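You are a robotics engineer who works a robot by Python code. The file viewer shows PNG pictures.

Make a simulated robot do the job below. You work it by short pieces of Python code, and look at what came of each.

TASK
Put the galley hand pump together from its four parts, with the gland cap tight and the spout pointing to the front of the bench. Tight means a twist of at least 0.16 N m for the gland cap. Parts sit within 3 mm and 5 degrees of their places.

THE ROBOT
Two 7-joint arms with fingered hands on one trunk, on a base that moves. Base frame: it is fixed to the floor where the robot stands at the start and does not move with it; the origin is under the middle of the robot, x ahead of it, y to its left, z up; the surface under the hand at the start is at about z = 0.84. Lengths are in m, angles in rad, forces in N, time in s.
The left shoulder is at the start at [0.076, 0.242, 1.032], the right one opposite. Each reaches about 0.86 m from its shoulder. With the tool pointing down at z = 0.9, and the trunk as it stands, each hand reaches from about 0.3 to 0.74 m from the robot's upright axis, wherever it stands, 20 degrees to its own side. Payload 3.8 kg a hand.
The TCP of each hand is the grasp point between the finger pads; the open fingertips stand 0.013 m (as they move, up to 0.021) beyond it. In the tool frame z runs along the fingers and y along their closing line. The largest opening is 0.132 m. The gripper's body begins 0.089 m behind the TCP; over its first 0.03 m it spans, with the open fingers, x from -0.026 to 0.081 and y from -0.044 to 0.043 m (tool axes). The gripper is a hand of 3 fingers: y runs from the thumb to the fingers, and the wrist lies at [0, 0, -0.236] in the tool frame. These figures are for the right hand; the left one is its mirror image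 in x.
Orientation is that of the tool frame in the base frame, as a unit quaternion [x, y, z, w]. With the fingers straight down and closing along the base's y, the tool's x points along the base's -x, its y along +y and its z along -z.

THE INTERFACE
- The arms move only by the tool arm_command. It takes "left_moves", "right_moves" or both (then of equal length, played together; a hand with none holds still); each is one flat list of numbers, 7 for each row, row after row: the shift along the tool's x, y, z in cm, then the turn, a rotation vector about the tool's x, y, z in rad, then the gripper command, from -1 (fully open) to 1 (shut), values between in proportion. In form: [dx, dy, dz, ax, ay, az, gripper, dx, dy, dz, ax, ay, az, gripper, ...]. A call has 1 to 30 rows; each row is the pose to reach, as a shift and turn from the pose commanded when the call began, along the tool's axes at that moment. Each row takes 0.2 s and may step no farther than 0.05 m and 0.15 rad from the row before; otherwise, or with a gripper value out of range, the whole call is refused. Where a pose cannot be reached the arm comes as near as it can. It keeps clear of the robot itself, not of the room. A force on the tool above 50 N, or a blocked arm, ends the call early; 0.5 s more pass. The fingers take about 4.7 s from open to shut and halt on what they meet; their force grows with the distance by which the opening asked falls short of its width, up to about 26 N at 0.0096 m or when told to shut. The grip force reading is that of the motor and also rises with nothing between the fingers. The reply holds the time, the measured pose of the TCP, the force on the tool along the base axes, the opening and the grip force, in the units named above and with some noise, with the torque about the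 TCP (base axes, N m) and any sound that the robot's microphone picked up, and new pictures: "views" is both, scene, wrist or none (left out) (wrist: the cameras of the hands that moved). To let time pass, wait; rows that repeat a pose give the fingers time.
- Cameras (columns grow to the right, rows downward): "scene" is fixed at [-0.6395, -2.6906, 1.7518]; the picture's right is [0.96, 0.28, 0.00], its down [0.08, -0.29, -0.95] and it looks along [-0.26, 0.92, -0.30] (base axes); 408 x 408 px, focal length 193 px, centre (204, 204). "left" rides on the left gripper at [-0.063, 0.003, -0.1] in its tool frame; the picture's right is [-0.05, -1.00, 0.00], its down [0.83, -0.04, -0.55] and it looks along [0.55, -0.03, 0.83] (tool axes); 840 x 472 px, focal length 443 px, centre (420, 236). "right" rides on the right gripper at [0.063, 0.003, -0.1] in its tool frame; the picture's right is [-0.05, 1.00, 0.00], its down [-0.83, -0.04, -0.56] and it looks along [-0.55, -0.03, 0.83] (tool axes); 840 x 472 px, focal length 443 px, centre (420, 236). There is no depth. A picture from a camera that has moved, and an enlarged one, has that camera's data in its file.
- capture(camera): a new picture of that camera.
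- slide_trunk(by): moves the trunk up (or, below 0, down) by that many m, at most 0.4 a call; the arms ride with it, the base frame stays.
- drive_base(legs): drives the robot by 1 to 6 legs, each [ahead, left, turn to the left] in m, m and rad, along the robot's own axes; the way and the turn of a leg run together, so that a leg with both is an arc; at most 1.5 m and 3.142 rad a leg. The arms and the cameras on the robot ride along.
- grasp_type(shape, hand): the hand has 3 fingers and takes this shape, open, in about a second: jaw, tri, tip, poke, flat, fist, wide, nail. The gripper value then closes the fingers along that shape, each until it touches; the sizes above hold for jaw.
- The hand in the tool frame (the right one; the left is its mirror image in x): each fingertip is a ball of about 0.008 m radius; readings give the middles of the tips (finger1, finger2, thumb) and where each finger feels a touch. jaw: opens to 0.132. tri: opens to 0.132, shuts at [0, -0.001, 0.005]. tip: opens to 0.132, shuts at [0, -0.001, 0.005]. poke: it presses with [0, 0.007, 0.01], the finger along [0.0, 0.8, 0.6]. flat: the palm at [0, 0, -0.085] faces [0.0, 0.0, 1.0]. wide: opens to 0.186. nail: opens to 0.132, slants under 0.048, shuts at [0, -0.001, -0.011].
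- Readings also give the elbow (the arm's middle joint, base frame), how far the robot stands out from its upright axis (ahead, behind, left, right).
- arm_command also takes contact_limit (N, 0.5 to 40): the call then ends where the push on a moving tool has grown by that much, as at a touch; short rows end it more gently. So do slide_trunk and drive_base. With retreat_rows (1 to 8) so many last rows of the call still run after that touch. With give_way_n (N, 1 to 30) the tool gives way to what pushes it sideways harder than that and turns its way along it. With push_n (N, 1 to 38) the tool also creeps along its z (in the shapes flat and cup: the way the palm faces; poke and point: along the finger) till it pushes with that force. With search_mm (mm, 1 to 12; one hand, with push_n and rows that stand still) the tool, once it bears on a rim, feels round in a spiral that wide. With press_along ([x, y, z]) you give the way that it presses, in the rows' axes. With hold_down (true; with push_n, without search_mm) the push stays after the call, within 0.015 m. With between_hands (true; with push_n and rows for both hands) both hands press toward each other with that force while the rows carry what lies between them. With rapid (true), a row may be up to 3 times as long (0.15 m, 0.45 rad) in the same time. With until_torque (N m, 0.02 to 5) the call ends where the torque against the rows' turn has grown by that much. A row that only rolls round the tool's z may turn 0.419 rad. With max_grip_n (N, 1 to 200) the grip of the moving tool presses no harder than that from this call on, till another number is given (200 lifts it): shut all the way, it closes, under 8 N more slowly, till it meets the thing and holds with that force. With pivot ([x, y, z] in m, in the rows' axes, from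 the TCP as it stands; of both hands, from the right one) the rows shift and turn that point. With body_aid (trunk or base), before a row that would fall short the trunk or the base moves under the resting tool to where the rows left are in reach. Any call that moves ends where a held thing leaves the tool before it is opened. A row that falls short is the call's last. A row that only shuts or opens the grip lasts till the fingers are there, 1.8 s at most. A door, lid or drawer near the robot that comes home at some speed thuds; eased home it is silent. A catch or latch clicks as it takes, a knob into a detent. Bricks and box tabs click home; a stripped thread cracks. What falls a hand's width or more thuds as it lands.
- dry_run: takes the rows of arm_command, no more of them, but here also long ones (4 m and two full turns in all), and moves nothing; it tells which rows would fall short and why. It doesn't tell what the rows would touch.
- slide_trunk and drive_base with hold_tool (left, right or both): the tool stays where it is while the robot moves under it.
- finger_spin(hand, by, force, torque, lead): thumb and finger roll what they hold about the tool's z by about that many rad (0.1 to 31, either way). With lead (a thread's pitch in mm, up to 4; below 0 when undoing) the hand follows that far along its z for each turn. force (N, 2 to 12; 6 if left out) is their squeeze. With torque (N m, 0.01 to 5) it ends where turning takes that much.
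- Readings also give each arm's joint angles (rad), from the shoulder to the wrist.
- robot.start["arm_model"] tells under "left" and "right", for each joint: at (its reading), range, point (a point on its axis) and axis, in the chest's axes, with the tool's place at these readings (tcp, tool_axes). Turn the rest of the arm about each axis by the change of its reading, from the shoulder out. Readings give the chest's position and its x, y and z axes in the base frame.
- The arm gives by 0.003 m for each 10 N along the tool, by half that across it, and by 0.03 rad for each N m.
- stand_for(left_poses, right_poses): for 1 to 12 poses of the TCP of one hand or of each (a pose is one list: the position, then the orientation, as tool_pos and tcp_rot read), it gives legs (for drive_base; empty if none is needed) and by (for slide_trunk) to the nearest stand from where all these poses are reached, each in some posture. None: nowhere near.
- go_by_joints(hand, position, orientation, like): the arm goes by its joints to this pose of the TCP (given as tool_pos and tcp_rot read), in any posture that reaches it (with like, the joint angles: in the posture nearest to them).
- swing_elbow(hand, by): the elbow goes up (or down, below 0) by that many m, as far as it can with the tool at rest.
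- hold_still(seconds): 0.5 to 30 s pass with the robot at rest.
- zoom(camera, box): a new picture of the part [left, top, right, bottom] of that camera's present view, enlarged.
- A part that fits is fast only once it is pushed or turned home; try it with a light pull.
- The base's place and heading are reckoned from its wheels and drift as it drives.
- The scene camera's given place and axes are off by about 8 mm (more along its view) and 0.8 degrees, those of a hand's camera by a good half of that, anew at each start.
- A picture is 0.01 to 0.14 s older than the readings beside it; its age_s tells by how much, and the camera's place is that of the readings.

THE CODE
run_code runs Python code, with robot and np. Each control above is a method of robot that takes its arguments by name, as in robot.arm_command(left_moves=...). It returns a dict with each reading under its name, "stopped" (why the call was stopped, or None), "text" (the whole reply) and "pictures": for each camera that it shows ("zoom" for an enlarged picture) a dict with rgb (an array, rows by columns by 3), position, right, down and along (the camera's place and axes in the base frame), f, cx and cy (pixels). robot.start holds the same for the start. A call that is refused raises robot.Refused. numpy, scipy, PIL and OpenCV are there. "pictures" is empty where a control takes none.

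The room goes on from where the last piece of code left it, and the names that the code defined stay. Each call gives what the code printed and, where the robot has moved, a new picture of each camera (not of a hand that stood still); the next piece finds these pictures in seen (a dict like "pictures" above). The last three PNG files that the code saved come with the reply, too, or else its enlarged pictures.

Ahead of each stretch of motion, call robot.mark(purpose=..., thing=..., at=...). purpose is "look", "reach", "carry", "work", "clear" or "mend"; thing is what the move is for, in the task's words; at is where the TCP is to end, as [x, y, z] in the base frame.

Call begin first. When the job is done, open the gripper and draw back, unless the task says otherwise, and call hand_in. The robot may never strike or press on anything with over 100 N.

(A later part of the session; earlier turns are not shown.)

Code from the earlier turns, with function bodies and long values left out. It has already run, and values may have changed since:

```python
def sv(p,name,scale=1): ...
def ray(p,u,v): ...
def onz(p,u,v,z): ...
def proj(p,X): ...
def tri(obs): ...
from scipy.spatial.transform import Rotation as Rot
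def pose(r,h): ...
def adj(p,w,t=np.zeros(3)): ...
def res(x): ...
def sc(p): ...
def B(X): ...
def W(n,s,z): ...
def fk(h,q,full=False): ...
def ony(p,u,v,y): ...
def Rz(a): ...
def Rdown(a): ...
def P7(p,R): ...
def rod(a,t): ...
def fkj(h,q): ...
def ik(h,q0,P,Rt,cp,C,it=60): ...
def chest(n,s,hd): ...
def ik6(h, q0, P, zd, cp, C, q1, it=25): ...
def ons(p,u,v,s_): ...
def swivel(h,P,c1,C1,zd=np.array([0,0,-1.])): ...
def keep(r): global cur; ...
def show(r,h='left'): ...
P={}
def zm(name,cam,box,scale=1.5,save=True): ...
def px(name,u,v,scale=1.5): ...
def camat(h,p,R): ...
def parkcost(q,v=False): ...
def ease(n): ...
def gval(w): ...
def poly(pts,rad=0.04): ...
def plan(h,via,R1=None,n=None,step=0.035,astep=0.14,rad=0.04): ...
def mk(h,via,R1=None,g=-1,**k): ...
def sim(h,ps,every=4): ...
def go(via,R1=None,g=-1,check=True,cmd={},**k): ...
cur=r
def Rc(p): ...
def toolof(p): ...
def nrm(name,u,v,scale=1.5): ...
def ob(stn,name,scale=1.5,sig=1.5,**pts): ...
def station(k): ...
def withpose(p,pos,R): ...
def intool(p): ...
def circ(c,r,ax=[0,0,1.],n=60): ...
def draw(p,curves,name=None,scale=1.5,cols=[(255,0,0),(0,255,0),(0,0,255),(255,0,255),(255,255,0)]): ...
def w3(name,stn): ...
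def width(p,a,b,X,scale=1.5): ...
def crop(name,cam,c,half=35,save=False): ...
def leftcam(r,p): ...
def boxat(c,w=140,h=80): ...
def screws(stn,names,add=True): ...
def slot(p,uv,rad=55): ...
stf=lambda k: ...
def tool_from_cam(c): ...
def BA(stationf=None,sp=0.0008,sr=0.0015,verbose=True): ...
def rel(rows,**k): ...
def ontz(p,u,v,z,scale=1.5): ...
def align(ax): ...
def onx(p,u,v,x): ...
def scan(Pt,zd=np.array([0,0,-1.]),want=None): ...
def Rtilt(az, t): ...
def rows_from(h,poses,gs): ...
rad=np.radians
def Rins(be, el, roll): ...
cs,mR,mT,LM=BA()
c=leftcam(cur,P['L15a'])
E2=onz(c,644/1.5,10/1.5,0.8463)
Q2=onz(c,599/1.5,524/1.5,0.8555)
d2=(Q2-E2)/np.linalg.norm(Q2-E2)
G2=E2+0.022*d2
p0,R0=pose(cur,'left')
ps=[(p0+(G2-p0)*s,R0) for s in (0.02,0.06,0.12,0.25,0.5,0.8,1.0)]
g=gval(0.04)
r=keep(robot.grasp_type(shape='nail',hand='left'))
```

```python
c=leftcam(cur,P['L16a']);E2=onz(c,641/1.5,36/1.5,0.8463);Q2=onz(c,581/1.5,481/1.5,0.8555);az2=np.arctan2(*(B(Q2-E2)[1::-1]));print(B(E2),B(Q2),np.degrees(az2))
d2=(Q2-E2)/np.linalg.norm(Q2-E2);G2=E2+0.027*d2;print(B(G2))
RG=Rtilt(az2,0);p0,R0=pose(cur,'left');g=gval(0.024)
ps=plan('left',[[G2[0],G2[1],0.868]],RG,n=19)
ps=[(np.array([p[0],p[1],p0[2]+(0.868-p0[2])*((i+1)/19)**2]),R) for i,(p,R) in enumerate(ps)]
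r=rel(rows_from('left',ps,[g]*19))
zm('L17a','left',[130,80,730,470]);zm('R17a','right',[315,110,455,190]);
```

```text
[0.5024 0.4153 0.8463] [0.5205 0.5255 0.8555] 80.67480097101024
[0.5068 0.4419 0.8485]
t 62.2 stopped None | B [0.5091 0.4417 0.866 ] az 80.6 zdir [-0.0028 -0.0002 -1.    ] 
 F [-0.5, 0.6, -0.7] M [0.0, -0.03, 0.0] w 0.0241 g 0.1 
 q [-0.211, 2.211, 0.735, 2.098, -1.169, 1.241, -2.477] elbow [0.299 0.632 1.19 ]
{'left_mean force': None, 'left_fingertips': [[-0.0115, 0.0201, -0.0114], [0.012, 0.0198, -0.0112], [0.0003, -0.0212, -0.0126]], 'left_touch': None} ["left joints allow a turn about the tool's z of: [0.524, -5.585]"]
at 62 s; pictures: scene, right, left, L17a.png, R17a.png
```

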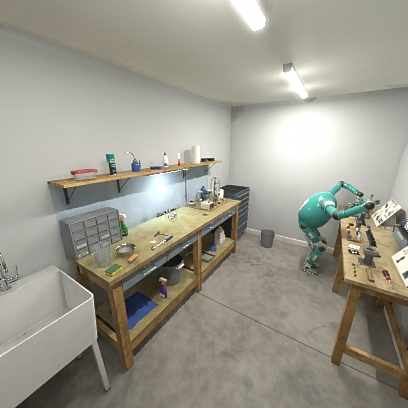

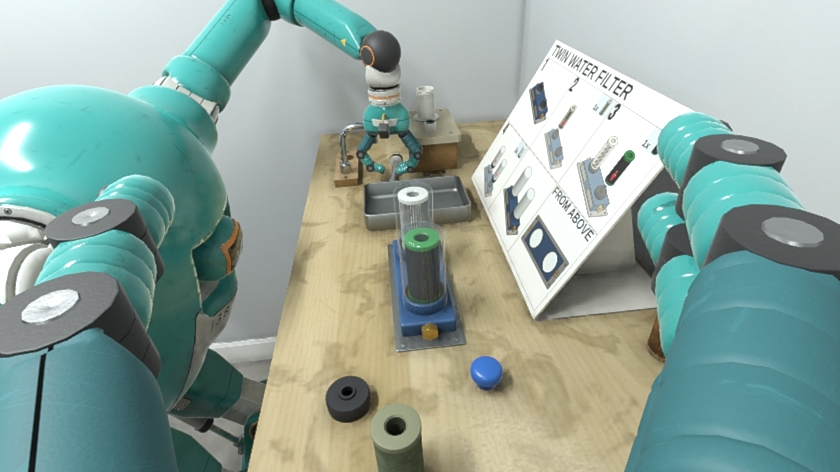

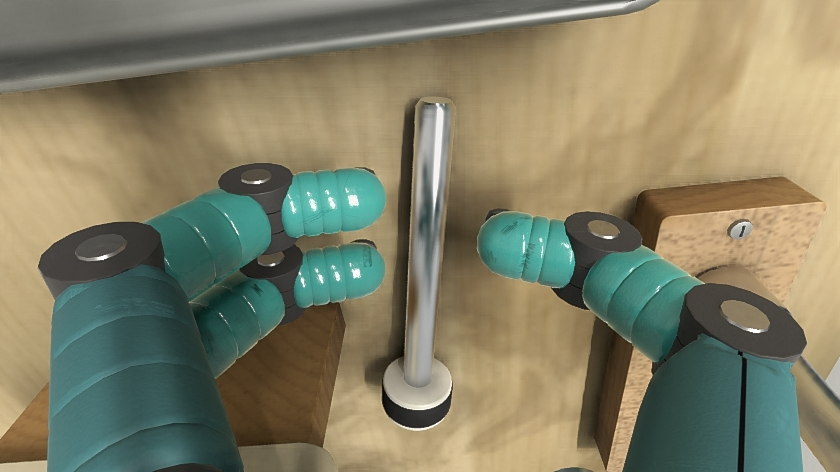

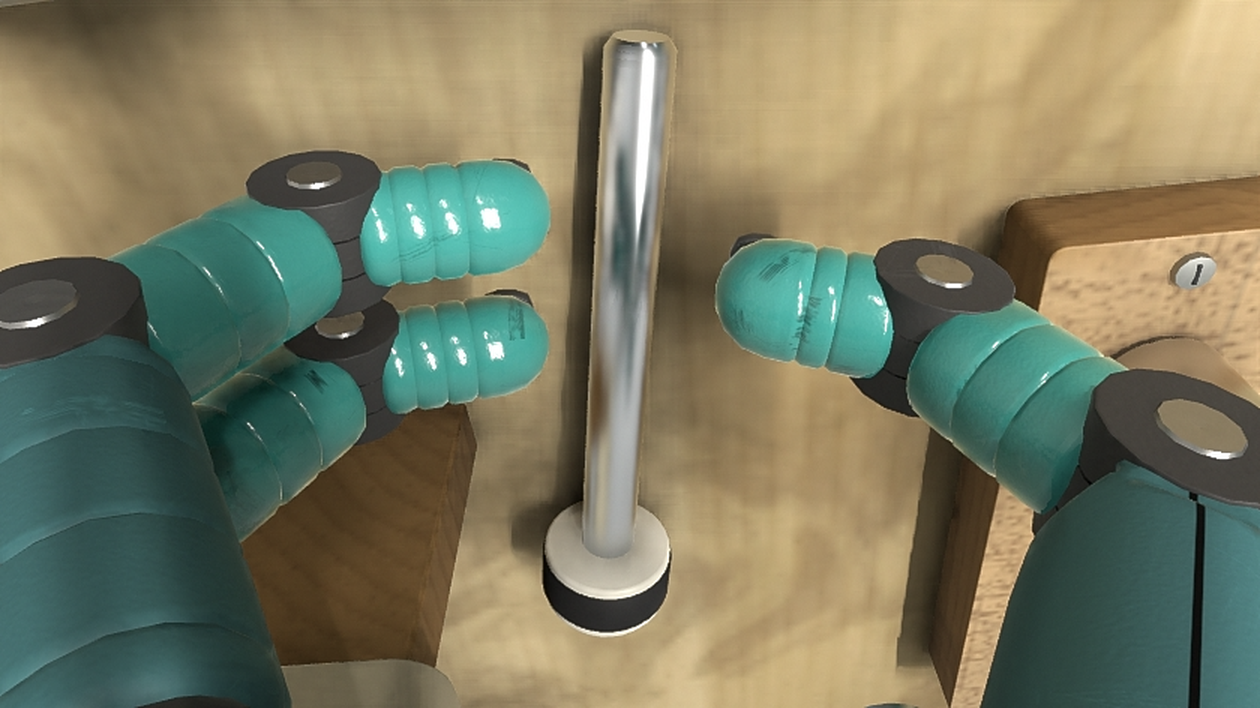

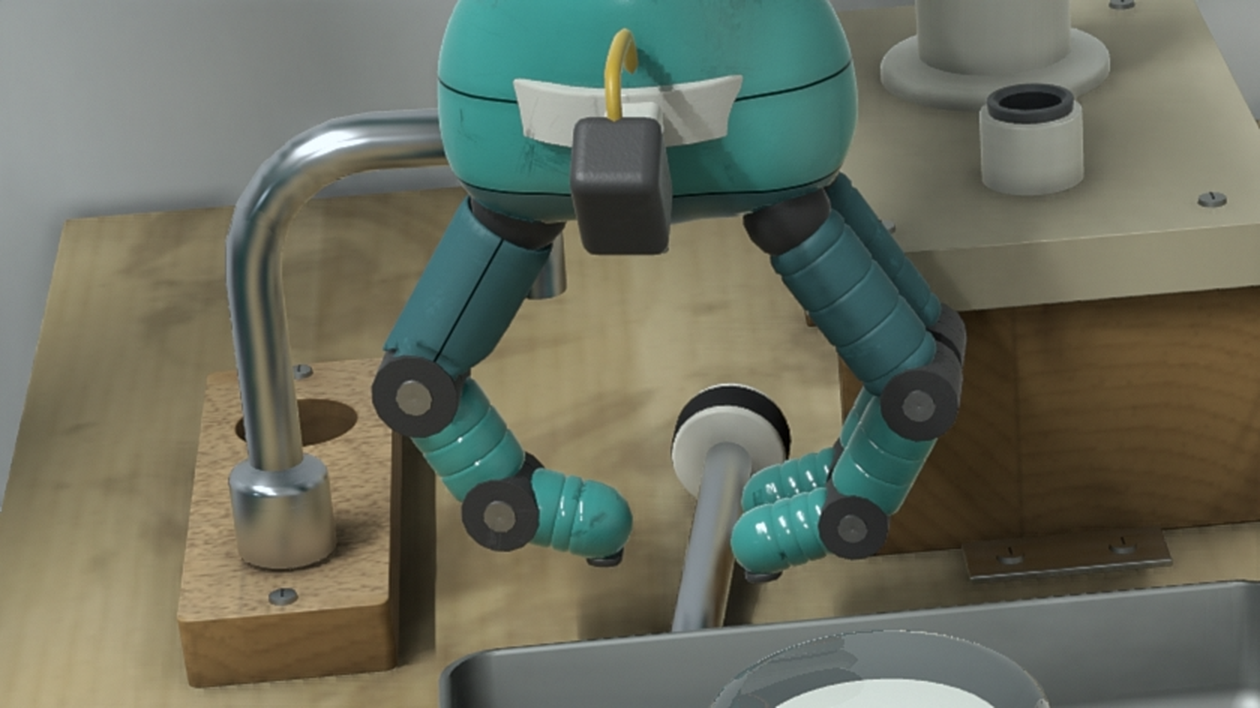

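```python
r=rel([[0,-0.15*min(1,z/1.5),z,0,0,0,g] for z in (0.4,0.9,1.4,1.9,2.2,2.4,2.55,2.7,2.85,3.0,3.15)],contact_limit=2.5)
r=rel([[0,0,0,0,0,0,1]]*8,push_n=3,max_grip_n=8)
zm('L18a','left',[290,100,570,330]);
```

```text
t 64.6 stopped None | B [0.5065 0.4418 0.8372] az 80.6 zdir [-0.0013 -0.0015 -1.    ] 
 F [-0.1, 0.4, 2.1] M [0.01, 0.01, -0.01] w 0.0238 g 0.1 
 q [-0.272, 2.236, 0.698, 2.115, -1.22, 1.145, -2.461] elbow [0.304 0.629 1.186]
{'left_mean force': None, 'left_fingertips': [[-0.0115, 0.0201, -0.0114], [0.012, 0.0198, -0.0112], [0.0003, -0.0212, -0.0126]], 'left_touch': [None, [0.0117, 0.0158, -0.0024], [-0.0011, -0.021, -0.0027]]} ["left joints allow a turn about the tool's z of: [0.524, -5.585]"]
t 67.8 stopped None | B [0.5074 0.4409 0.836 ] az 80.6 zdir [-0.0013 -0.0015 -1.    ] 
 F [0.1, -0.7, 3.5] M [0.01, 0.0, 0.0] w 0.0085 g 8.0 
 q [-0.274, 2.238, 0.698, 2.115, -1.222, 1.141, -2.459] elbow [0.302 0.629 1.189]
{'left_mean force': [0.38, 0.29, 3.03], 'left_fingertips': [[-0.012, 0.0107, -0.0111], [0.0115, 0.0111, -0.0113], [0.0001, -0.0143, -0.0122]], 'left_touch': [[-0.0119, 0.0065, -0.0097], [0.0119, 0.0068, -0.0082], [0.0, -0.0074, -0.0125]]} ["left joints allow a turn about the tool's z of: [0.524, -5.585]"]
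at 68 s; pictures: scene, left, L18a.png
```

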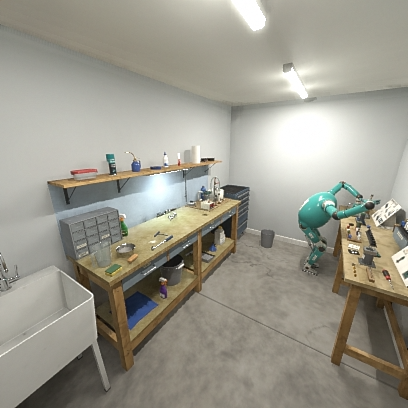

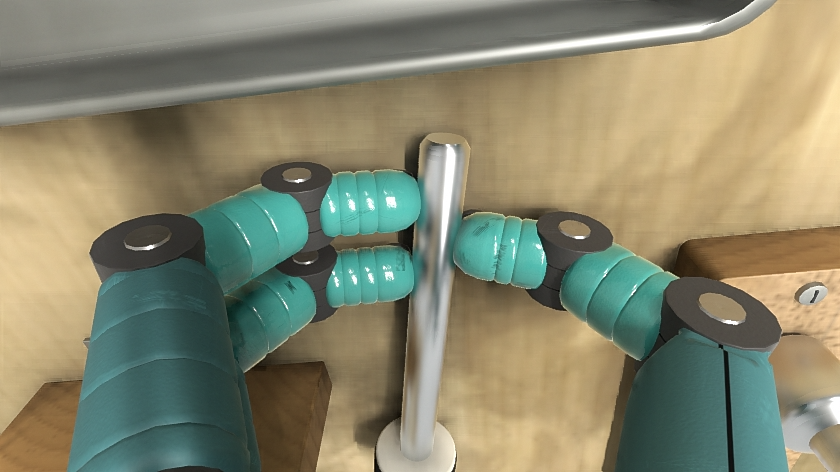

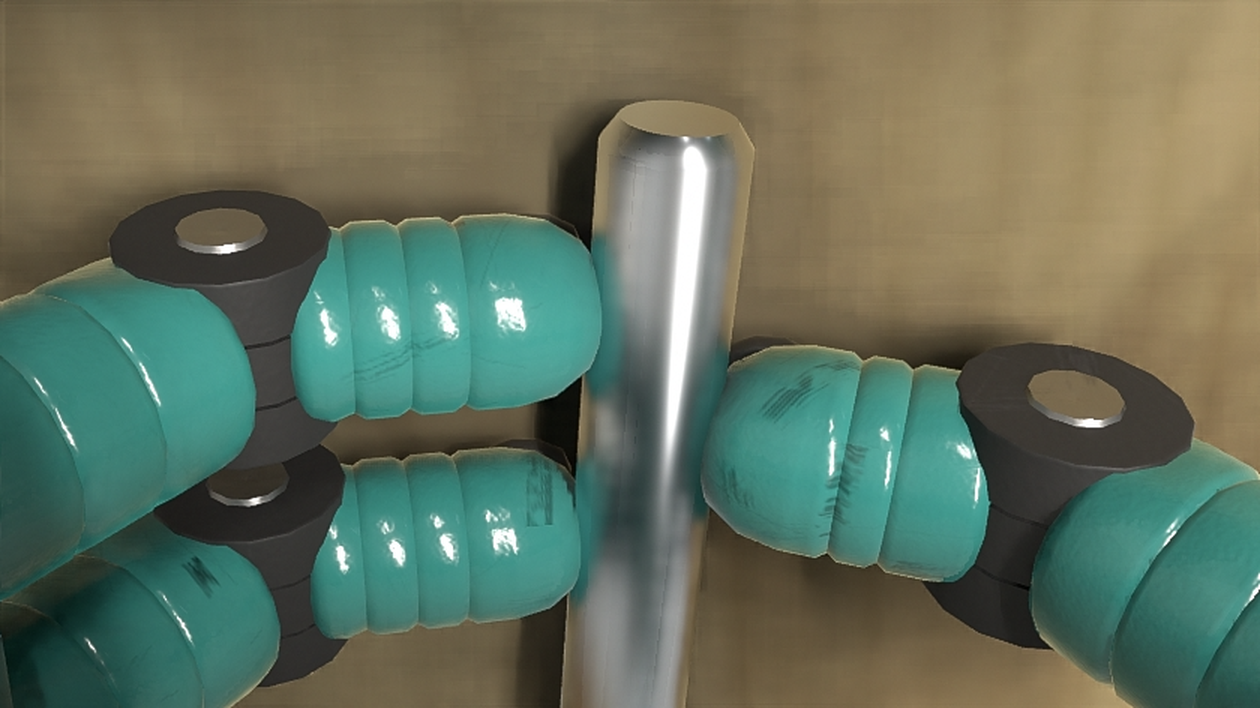

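```python
g2=gval(0.017)
r=rel([[0,0,0,0,0,0,g2],[0,-0.05,-0.2,0,0.03,0,g2],[0,-0.1,-0.5,0,0.07,0,g2]])
r=rel([[0,0,0,0,0,0,1]]*3,max_grip_n=10)
zm('L19a','left',[290,100,570,330]);
```

```text
t 69.5 stopped None | B [0.5057 0.4434 0.8394] az 80.6 zdir [ 0.009   0.0642 -0.9979] 
 F [0.5, 0.8, -0.2] M [0.01, 0.02, 0.0] w 0.0172 g 0.0 
 q [-0.253, 2.276, 0.693, 2.136, -1.255, 1.171, -2.398] elbow [0.308 0.621 1.195]
{'left_mean force': None, 'left_fingertips': [[-0.0117, 0.0159, -0.011], [0.0121, 0.016, -0.0111], [0.0003, -0.0186, -0.0128]], 'left_touch': None} ["left joints allow a turn about the tool's z of: [0.524, -5.585]"]
t 70.9 stopped None | B [0.5058 0.4432 0.8394] az 80.6 zdir [ 0.009   0.0642 -0.9979] 
 F [0.9, -1.1, 0.5] M [-0.02, 0.03, 0.02] w 0.0078 g 9.7 
 q [-0.253, 2.276, 0.693, 2.135, -1.255, 1.171, -2.398] elbow [0.309 0.619 1.193]
{'left_mean force': [0.19, 0.04, 0.09], 'left_fingertips': [[-0.0121, 0.0102, -0.0101], [0.0119, 0.0115, -0.0118], [0.0001, -0.0122, -0.0129]], 'left_touch': [[-0.011, 0.0055, -0.0092], [0.0126, 0.0051, -0.0096], [-0.0003, -0.0058, -0.0099]]} ["left joints allow a turn about the tool's z of: [0.524, -5.585]"]
at 71 s; pictures: scene, right, left, L19a.png
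```

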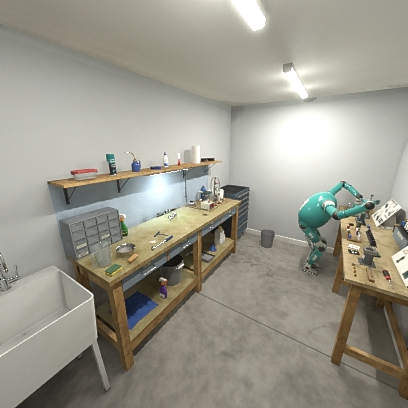

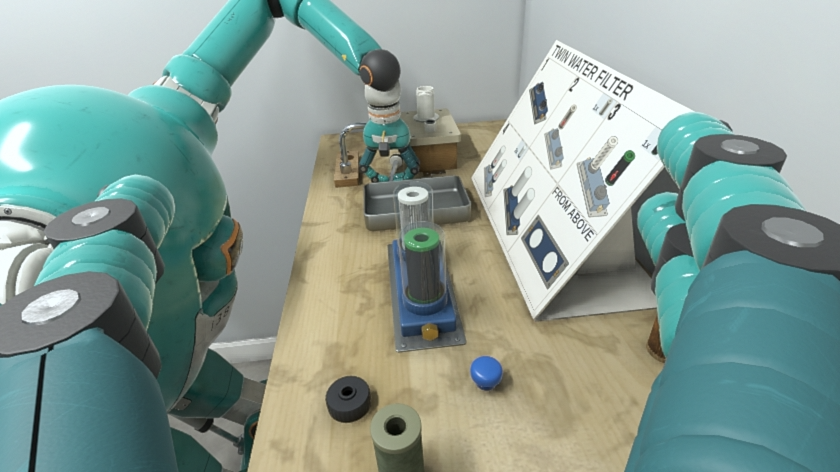

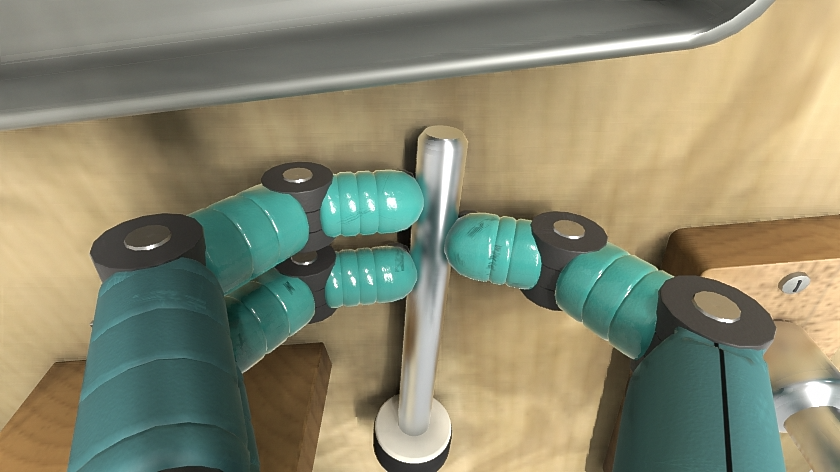

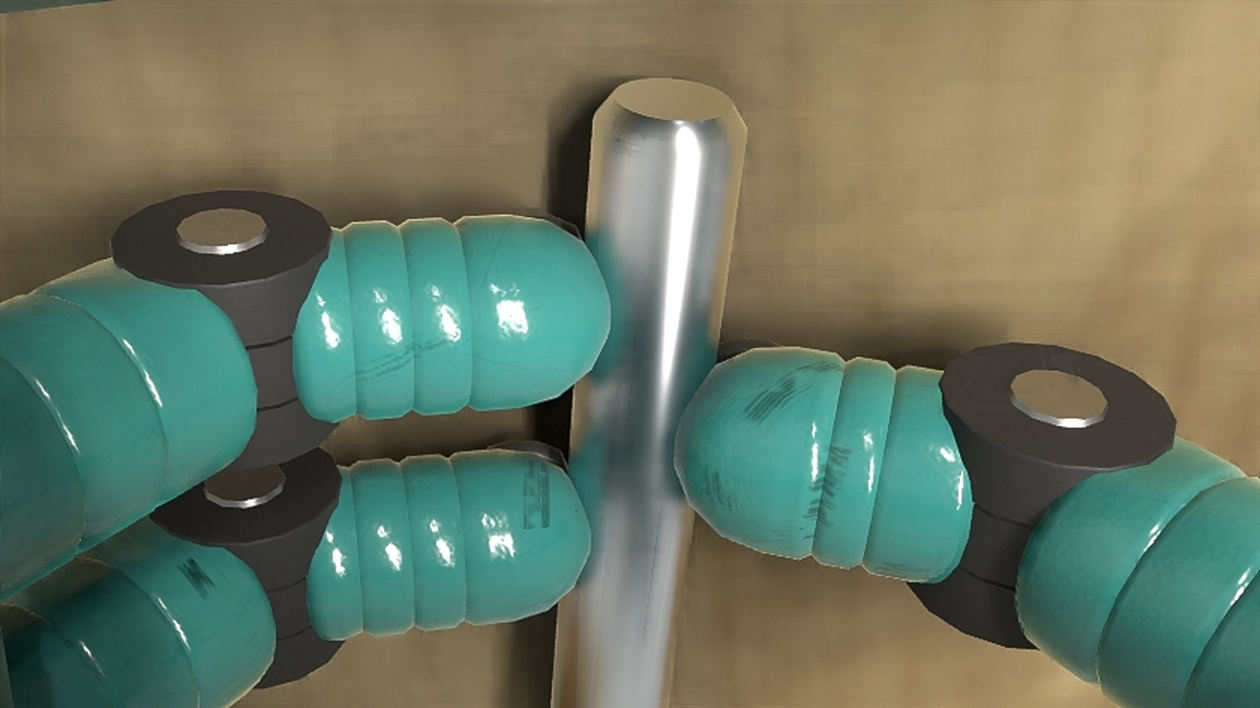

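```python
r=rel([[0,0,-z,0,0,0,1] for z in (0.2,0.6,1.2,1.7,2.0)])
zm('L20a','left',[130,115,730,470]);
r=keep(robot.hold_still(seconds=2.5));show(r);print({k:r.get(k) for k in ['left_mean force','left_fingertips','left_touch']})
zm('L21a','left',[130,115,730,470]);zm('R21a','right',[315,110,455,190]);
```

```text
t 72.3 stopped None | B [0.5047 0.4412 0.8592] az 80.6 zdir [ 0.0105  0.0629 -0.998 ] 
 F [-0.1, -0.2, -0.8] M [-0.07, 0.0, 0.0] w 0.0069 g 10.0 
 q [-0.204, 2.258, 0.709, 2.131, -1.218, 1.229, -2.41] elbow [0.304 0.627 1.196]
{'left_mean force': None, 'left_fingertips': [[-0.0121, 0.0102, -0.0101], [0.012, 0.0111, -0.0104], [0.0007, -0.0131, -0.0134]], 'left_touch': [[-0.012, 0.0039, -0.0095], [0.0138, 0.0046, -0.0076], [-0.0004, -0.0063, -0.0082]]} ["left joints allow a turn about the tool's z of: [0.524, -5.585]"]
t 74.8 stopped None | B [0.5047 0.4412 0.8591] az 80.6 zdir [ 0.0105  0.0629 -0.998 ] 
 F [-0.6, -0.2, -0.8] M [-0.04, -0.01, -0.02] w 0.0069 g 9.7 
 q [-0.206, 2.258, 0.709, 2.131, -1.218, 1.229, -2.41] elbow [0.304 0.627 1.196]
{'left_mean force': [-0.09, -0.1, -0.76], 'left_fingertips': [[-0.0121, 0.0102, -0.0101], [0.012, 0.0111, -0.0104], [0.0007, -0.0131, -0.0134]], 'left_touch': [[-0.012, 0.0047, -0.0087], [0.0144, 0.0054, -0.0081], [0.0, -0.006, -0.0089]]}
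at 75 s; pictures: scene, left, L20a.png, L21a.png, R21a.png
```

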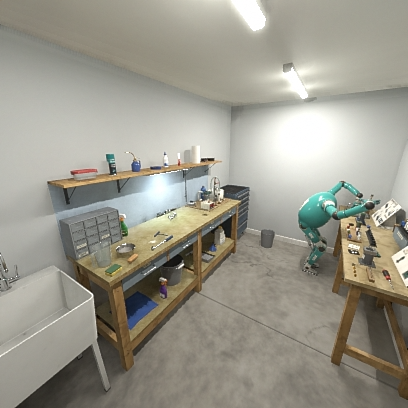

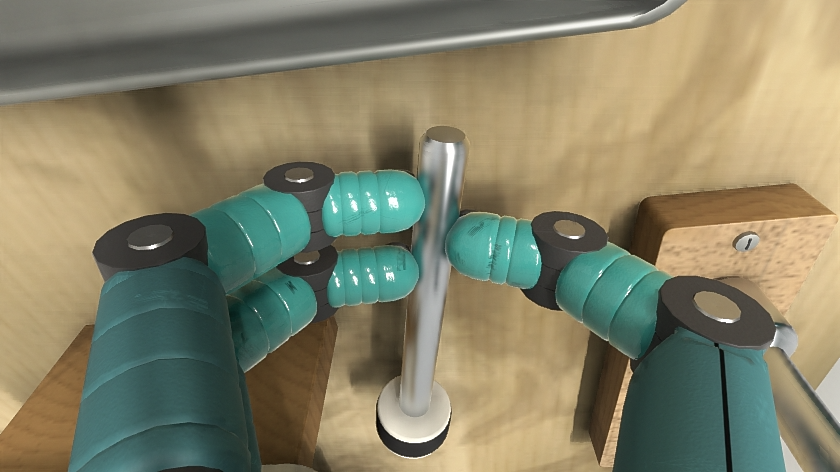

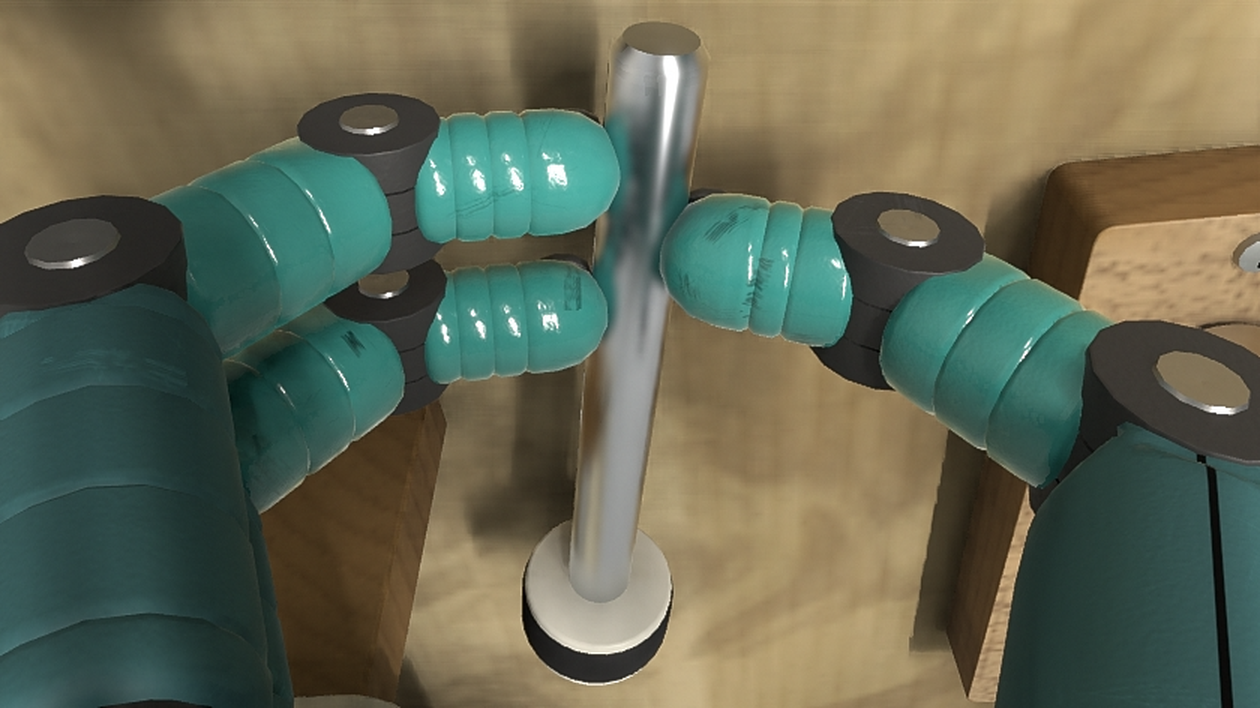

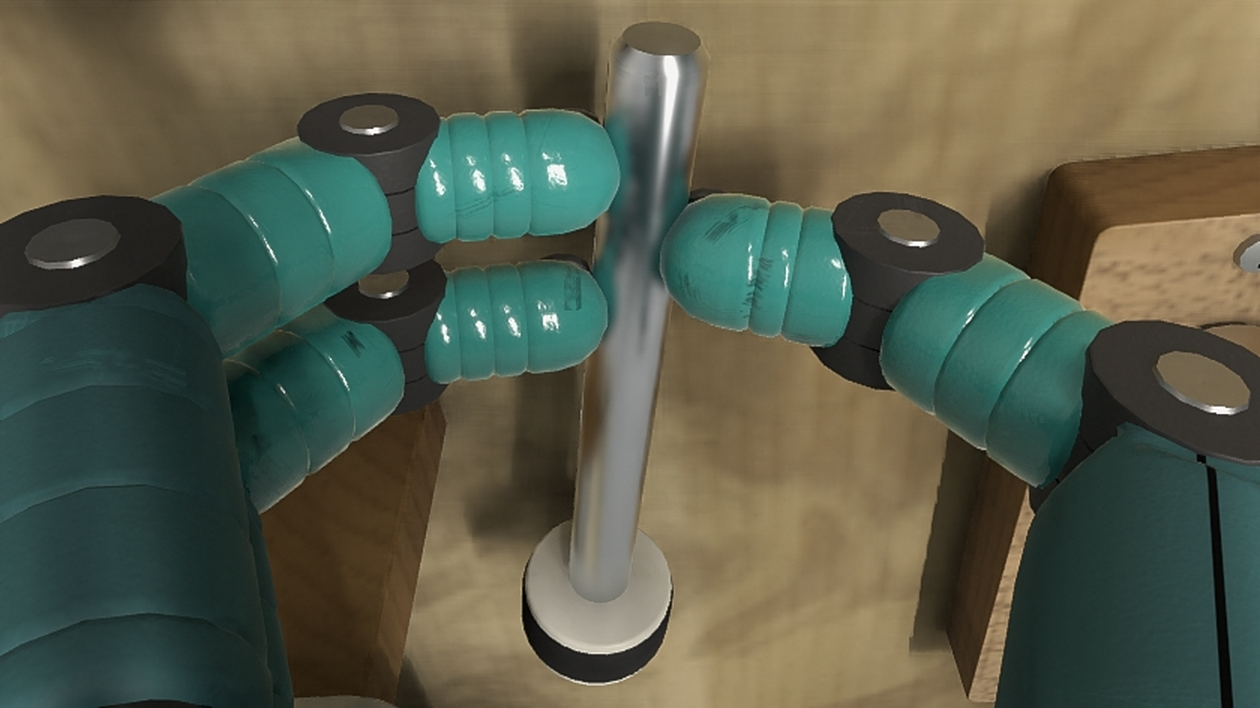

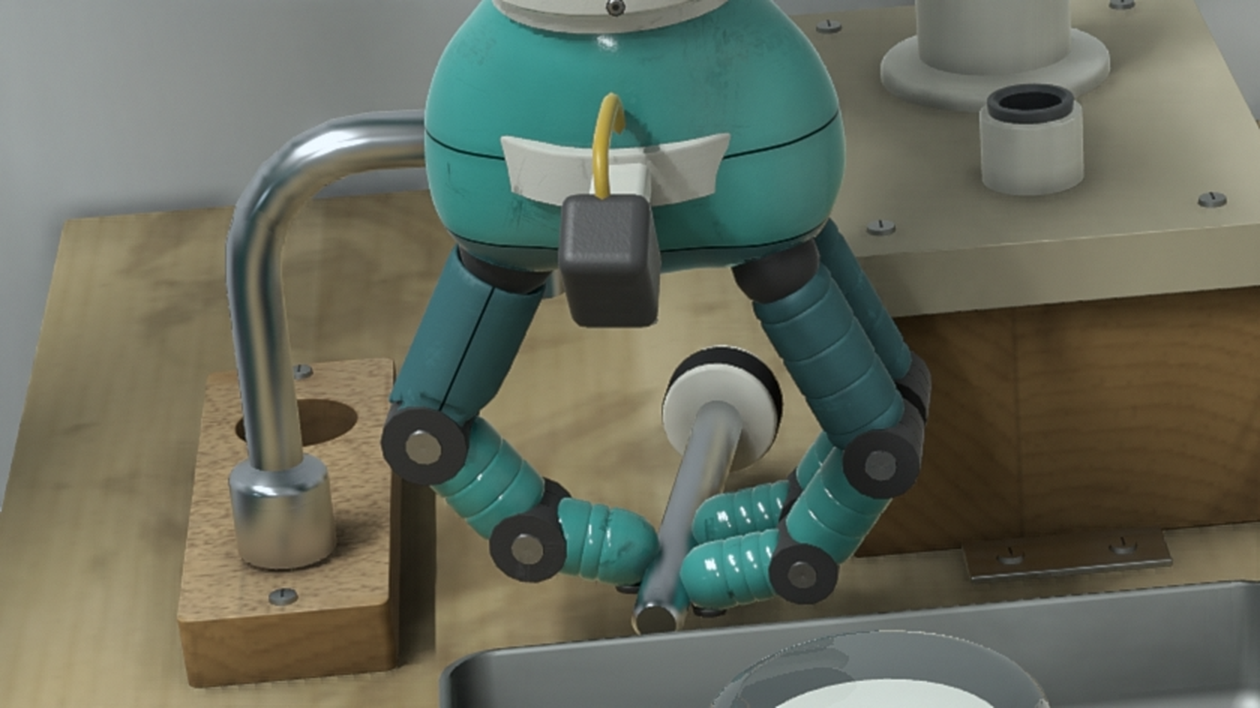

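```python
def rightcam(p):
    dR=cs['R8'][1]@Rc(P['R8']).T;return withpose(p,cs['R8'][0]+(p['position']-P['R8']['position']),dR@Rc(p))
cl=leftcam(cur,P['L21a']);cr=withpose(P['R21a'],*cs['R8']);p0=np.array(cur['left_tool_pos']);R0=toolof(P['L21a'])[1]
E3,rr=tri([(cl,662/1.5,38/1.5),(cr,653/1.5,620/1.5)]);print(R0.T@(E3-p0),rr)
Q3,rr=tri([(cl,600/1.5,580/1.5),(cr,720/1.5,419/1.5)]);print(R0.T@(Q3-p0),rr,np.linalg.norm(Q3-E3))
Et=R0.T@(E3-p0);Qt=R0.T@(Q3-p0);axt=(Qt-Et)/np.linalg.norm(Qt-Et);Bt=Qt+0.016*axt;print(axt,Bt)
print('seal',width(cl,(522,600),(674,607),Q3+0.006*(Q3-E3)/.112))
def turn_to(a,b):
    w=np.cross(a,b);return Rot.from_rotvec(w/np.linalg.norm(w)*np.arctan2(np.linalg.norm(w),a@b)).as_matrix()
be=48;Ca=turn_to(axt,np.array([1.,0,0]));RI=Rins(rad(be),0,0)@Ca;pI=LM['bar']+[0,0,0.014]-RI@Bt;print(B(pI),RI@axt)
pL=p0+W(-0.004,-0.004,0);pL[2]=1.01
w0=pL-R0[:,2]*0.236;w1=pI-RI[:,2]*0.236
Rs=Rins(rad(be),rad(-90),rad(180+be-80.6));C0=Rs.T@R0
def carry(t):
    Cc=C0@Rot.from_rotvec(Rot.from_matrix(C0.T@Ca).as_rotvec()*t).as_matrix()
    R=Rins(rad(be),rad(-90)*(1-t),rad(180+be-80.6)*(1-t))@Cc;return w0+(w1-w0)*t**2+R[:,2]*0.236,R
lift=[(p0+(pL-p0)*np.array([min(1,3*s),min(1,3*s),s]),R0) for s in (0.04,0.14,0.3,0.48,0.66,0.82,0.93)]
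ts=ease(23);ps=lift+[carry(t) for t in ts]
for p,R in ps[7::3]:print(B(p),'piston',B(p+R@Bt))
print(max(Rot.from_matrix(a[1].T@b[1]).magnitude() for a,b in zip(ps,ps[1:])))
rows=rows_from('left',ps,[1]*len(ps));print(np.linalg.norm(np.diff(np.reshape(rows,(-1,7))[:,3:6],axis=0),axis=1).max())
print(robot.dry_run(left_moves=rows)['text'])
ch=ps[1::2]+[(pI-[0,0,d],RI) for d in (0.03,0.06,0.09)]
print(robot.dry_run(left_moves=rows_from('left',ch,[1]*len(ch)))['text']);sim('left',ch,3)
```

```text
[-0.0301 -0.0017 -0.0131] [array([ 0.3, -0. ]), array([ 0.1, -0. ])]
[ 0.0837  0.0013 -0.0031] [array([-2. ,  1.5]), array([-1.5,  1.1])] 0.11427705090382205
[0.9958 0.0268 0.0881] [ 0.0996  0.0017 -0.0017]
seal 0.029963079216309668
[0.6072 0.6133 1.1037] [ 0.  0. -1.]
[0.5028 0.44   1.0102] piston [0.518  0.538  1.0198]
[0.5276 0.4749 1.0152] piston [0.5084 0.5703 1.0365]
[0.5525 0.5118 1.025 ] piston [0.4962 0.5916 1.045 ]
[0.5734 0.5441 1.0378] piston [0.4914 0.6007 1.0393]
[0.5901 0.5711 1.0526] piston [0.5007 0.604  1.0233]
[0.6021 0.5922 1.0691] piston [0.5262 0.6058 1.006 ]
[0.6083 0.6067 1.0868] piston [0.5636 0.607  0.9977]
[0.6075 0.6131 1.1025] piston [0.5984 0.6053 1.0036]
0.14782327186188998
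0.17278390708362112
every row is in reach
left fingertips at the last pose, as now bent (base frame): [[0.74, 0.424, 1.117], [0.738, 0.424, 1.094], [0.749, 0.403, 1.106]]
every row is in reach
left fingertips at the last pose, as now bent (base frame): [[0.74, 0.425, 1.028], [0.738, 0.424, 1.004], [0.749, 0.403, 1.016]]
0 [-0.16  2.24  0.73  2.13 -1.18  1.29 -2.42] 0.0 elbow [0.3  0.63 1.2 ] wrist [0.5  0.42 1.12]
3 [ 0.07  2.25  0.85  1.94 -0.98  1.64 -2.47] 0.0 elbow [0.28 0.62 1.22] wrist [0.5  0.42 1.25]
6 [ 0.16  2.26  0.72  1.98 -1.36  1.64 -1.77] 0.0 elbow [0.27 0.62 1.23] wrist [0.49 0.42 1.24]
9 [ 0.22  2.22  0.62  2.09 -1.79  1.64 -0.95] 0.0 elbow [0.26 0.63 1.22] wrist [0.48 0.43 1.21]
12 [ 0.2   2.12  0.56  2.24 -2.32  1.71 -0.12] 0.0 elbow [0.26 0.65 1.19] wrist [0.46 0.43 1.16]
15 [ 0.09  2.09  0.48  2.34 -2.65  1.75  0.36] 0.0 elbow [0.26 0.66 1.18] wrist [0.45 0.44 1.09]
17 [-0.08  2.23  0.39  2.35 -2.71  1.74  0.64] 0.0 elbow [0.29 0.63 1.19] wrist [0.45 0.44 1.03]
at 75 s; pictures: scene
```

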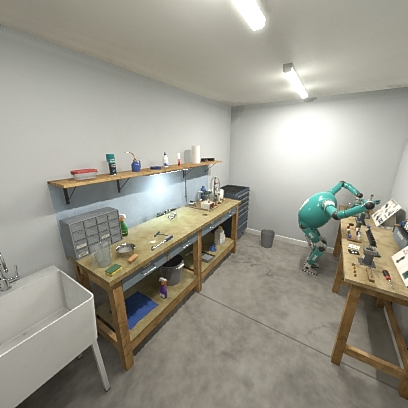

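```python
robot.mark(purpose='carry',thing='plunger of the hand pump',at=[float(a) for a in pI-[0,0,0.08]])
pI=LM['bar']+[0,0,0.016]-RI@Bt;w1=pI-RI[:,2]*0.236
def carry(t):
    Cc=C0@Rot.from_rotvec(Rot.from_matrix(C0.T@Ca).as_rotvec()*t).as_matrix()
    R=Rins(rad(be),rad(-90)*(1-t),rad(180+be-80.6)*(1-t))@Cc;return w0+(w1-w0)*t**2.8+R[:,2]*0.236,R
tt=np.r_[0.02,0.05,0.088,0.126,0.164,0.2,0.23,0.25]
ps=lift+[(pL+[0,0,-0.003],R0)]+[carry(t) for t in tt]
r=rel(rows_from('left',ps,[1]*len(ps)))
if r['stopped'] is None and r['left_width']>0.005:
    ps=[carry(0.25+0.75*t) for t in ease(23)]
    for p,R in ps[12::2]:print('piston',B(p+R@Bt))
    rows=rows_from('left',ps,[1]*len(ps));d=robot.dry_run(left_moves=rows);print(d['text'])
    if 'every row is in reach' in d['text']: r=rel(rows)
zm('L22a','left',[215,245,615,470]);zm('R22a','right',[340,15,500,135]);
```

```text
t 78.5 stopped None | B [0.5502 0.5036 1.0289] az 120.9 zdir [ 0.2187  0.3472 -0.9119] 
 F [0.6, -0.2, 0.0] M [-0.04, -0.01, -0.01] w 0.0061 g 10.4 
 q [0.152, 2.281, 0.737, 1.953, -1.299, 1.648, -1.864] elbow [0.27  0.614 1.23 ]
{'left_mean force': None, 'left_fingertips': [[-0.0121, 0.0102, -0.0101], [0.0116, 0.0108, -0.0109], [-0.0005, -0.013, -0.0125]], 'left_touch': [[-0.0119, 0.0037, -0.0101], [0.0156, 0.0054, -0.0057], [0.0015, -0.007, -0.0076]]} ["left joints allow a turn about the tool's z of: [1.047, -4.887]"]
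piston [0.524  0.6033 1.0257]
piston [0.5398 0.6042 1.0178]
piston [0.5577 0.6052 1.0115]
piston [0.5764 0.6057 1.0075]
piston [0.5943 0.6054 1.0063]
piston [0.6009 0.6049 1.0066]
every row is in reach
left fingertips at the last pose, as now bent (base frame): [[0.739, 0.425, 1.118], [0.737, 0.423, 1.094], [0.75, 0.404, 1.107]]
t 83.5 stopped None | B [0.6071 0.6131 1.1052] az -116.3 zdir [ 0.6664  0.7409 -0.0831] 
 F [-0.5, 0.2, -0.1] M [-0.03, -0.01, -0.01] w 0.0056 g 10.0 
 q [0.173, 2.072, 0.517, 2.313, -2.597, 1.756, 0.253] elbow [0.256 0.661 1.173]
{'left_mean force': None, 'left_fingertips': [[-0.0121, 0.0102, -0.0101], [0.0116, 0.0108, -0.0109], [-0.0005, -0.013, -0.0125]], 'left_touch': [[-0.012, 0.0036, -0.0091], [0.0145, 0.0048, -0.0057], [0.0017, -0.0077, -0.0052]]} ["left joints allow a turn about the tool's z of: [3.665, -2.793]"]
at 83 s; pictures: scene, right, left, L22a.png, R22a.png
```

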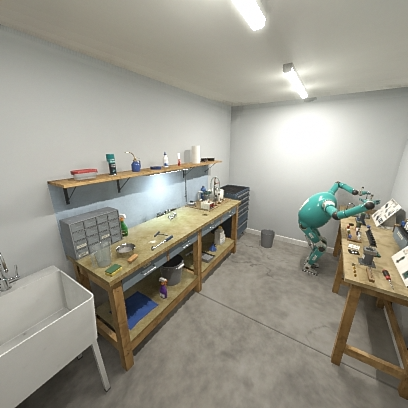

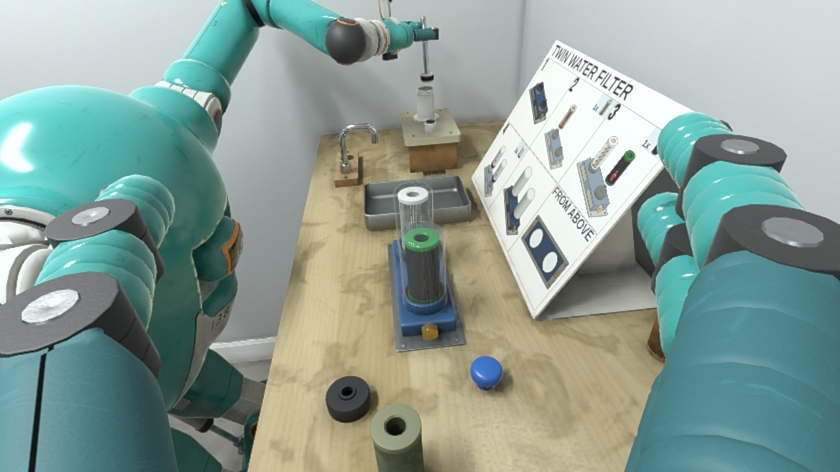

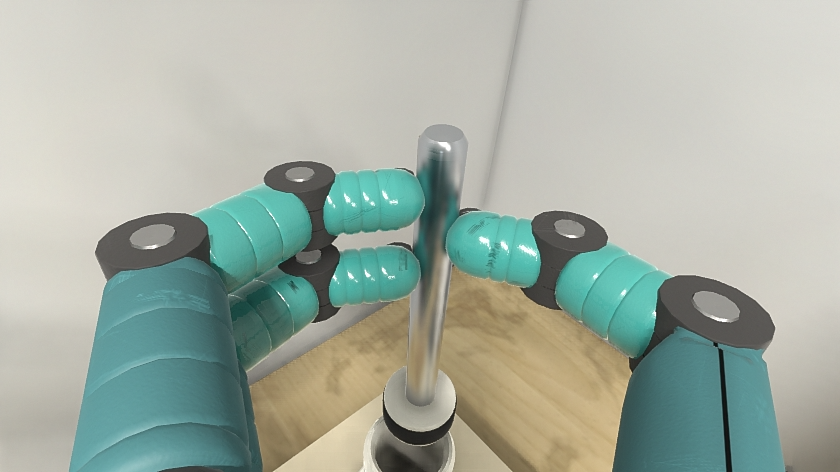

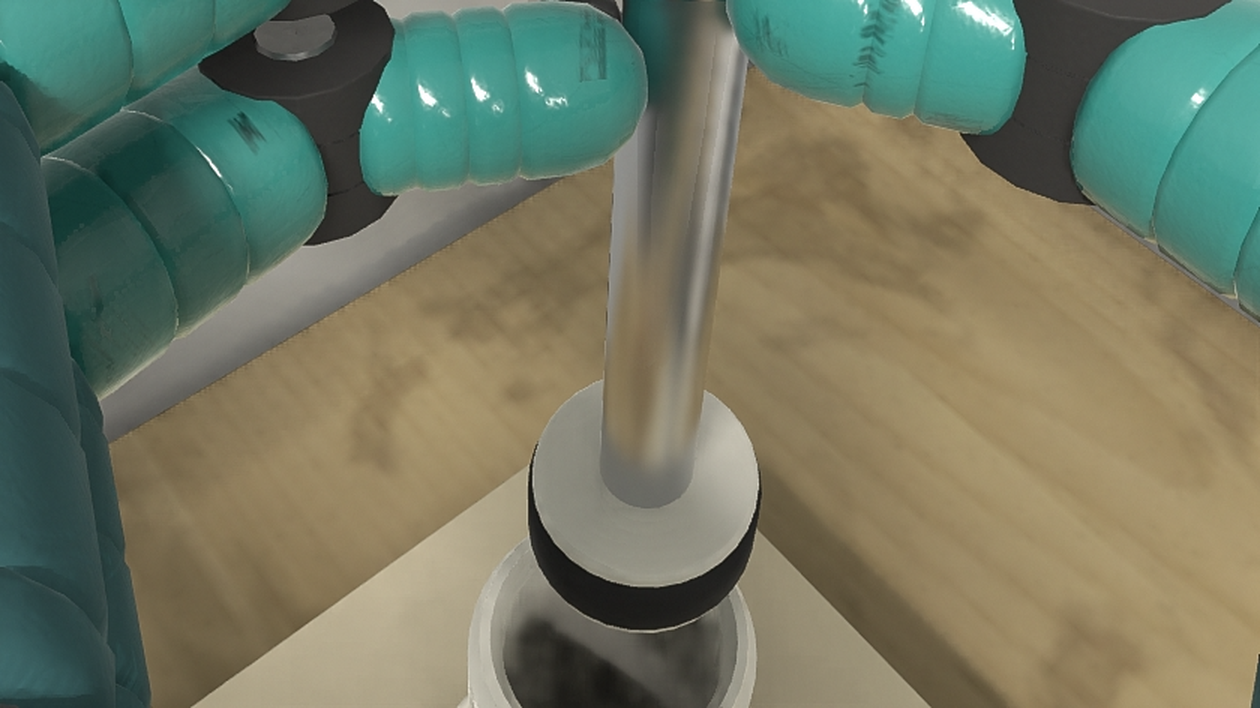

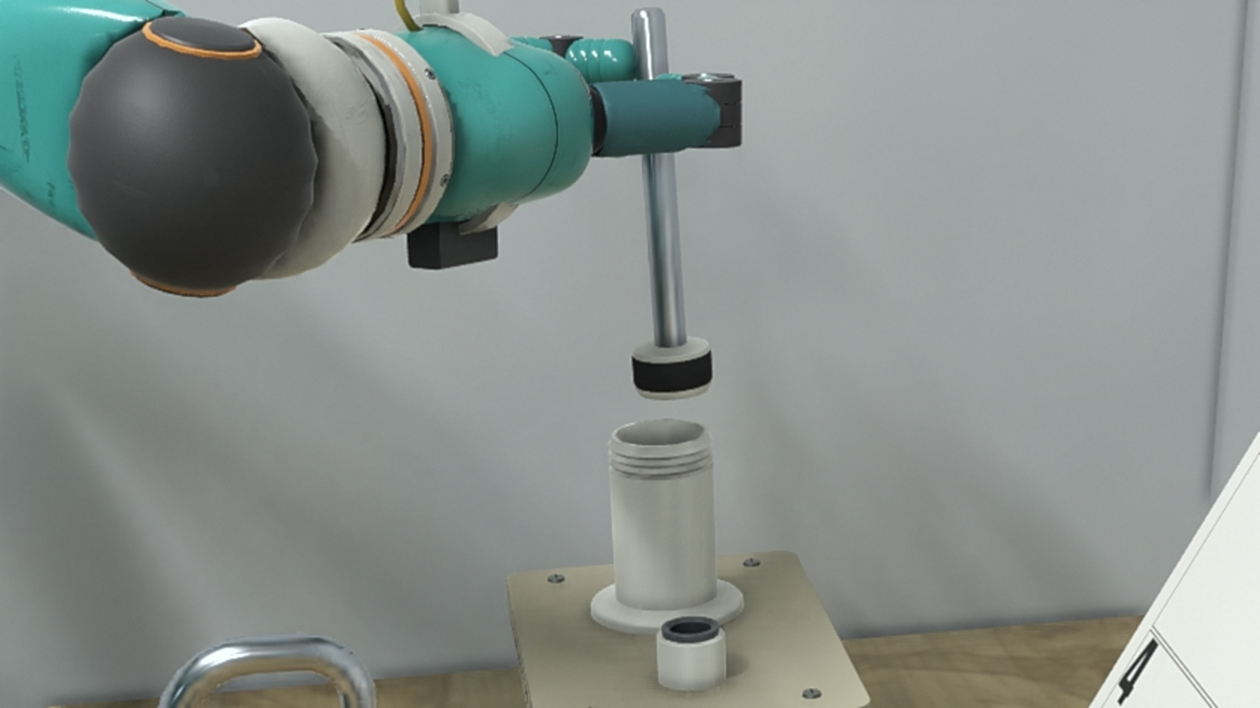

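```python
cl=leftcam(cur,P['L22a']);cr=withpose(P['R22a'],*cs['R8'])
print('bar pred R',proj(cr,LM['bar'])*1.5,'p3',proj(cr,LM['p3'])*1.5,'p4',proj(cr,LM['p4'])*1.5)
rim=proj(cl,circ(LM['bar'],0.0168))*1.5;print('rim L',rim[:,0].min(),rim[:,0].max())
def shifted(c,du,dv,scale=1.5): return dict(c,cx=c['cx']+du/scale,cy=c['cy']+dv/scale)
d=np.array([556,577])-proj(cr,LM['p3'])*1.5;cr=shifted(cr,*d)
cl=shifted(cl,(480+748)/2-(rim[:,0].min()+rim[:,0].max())/2,0)
Q4,rr=tri([(cl,646/1.5,468/1.5),(cr,671/1.5,346/1.5)]);print(B(Q4-LM['bar']),rr)
cfull=shifted(leftcam(cur,seen['left']),0,0)
E4,rr=tri([(cfull,443.5,132.5),(cr,648/1.5,10/1.5)]);print(B(E4-LM['bar']),rr,np.linalg.norm(E4-Q4))
_=draw(cl,[circ(LM['bar'],0.0168),circ(LM['bar'],0.0183),circ(Q4,0.0143,Q4-E4)],'o.png')
```

```text
bar pred R [657.4795 432.0183] p3 [555.5478 575.9325] p4 [751.3427 560.2886]
rim L 489.0090322361183 735.2294977143199
[0.0063 0.0034 0.0304] [array([ 1.2, -1.3]), array([-0.5,  0.3])]
[0.0029 0.0033 0.1438] [array([ 0., -0.]), array([-0.,  0.])] 0.1135378625355591
at 83 s; pictures: o.png
```

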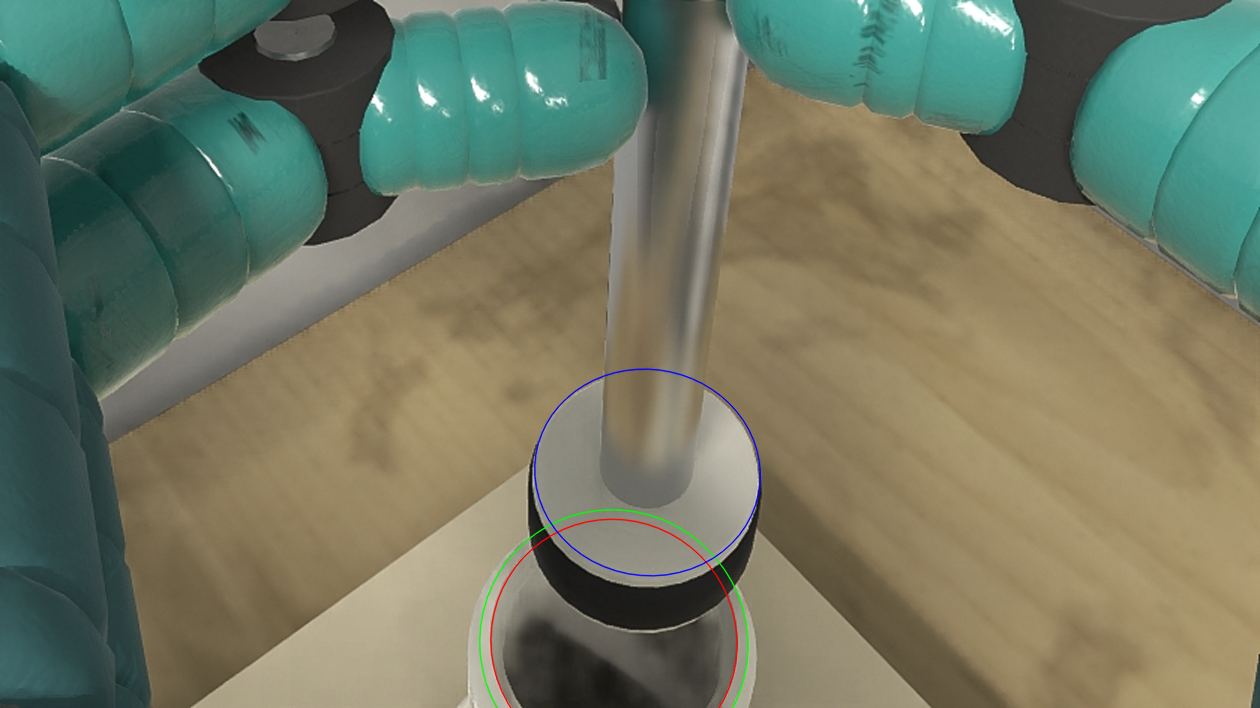

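```python
a=(Q4-E4)/np.linalg.norm(Q4-E4);Bw=Q4+0.016*a-W(0.0007,0.0008,0);dR=turn_to(a,np.array([0,0,-1.]))
p0,R0=pose(cur,'left');p1=LM['bar']+[0,0,0.003]+dR@(p0-Bw)
r=go([p1],dR@R0,g=1,n=4)
zm('L23a','left',[315,350,515,470]);zm('R23a','right',[340,15,500,135]);
```

```text
t 84.5 stopped None | B [0.6037 0.6099 1.0929] az -128.3 zdir [ 0.664   0.7397 -0.1092] 
 F [-0.5, 0.2, -1.1] M [-0.01, 0.0, 0.02] w 0.0057 g 10.4 
 q [0.162, 2.073, 0.511, 2.33, -2.58, 1.761, 0.262] elbow [0.257 0.657 1.175]
at 85 s; pictures: scene, right, left, L23a.png, R23a.png
```

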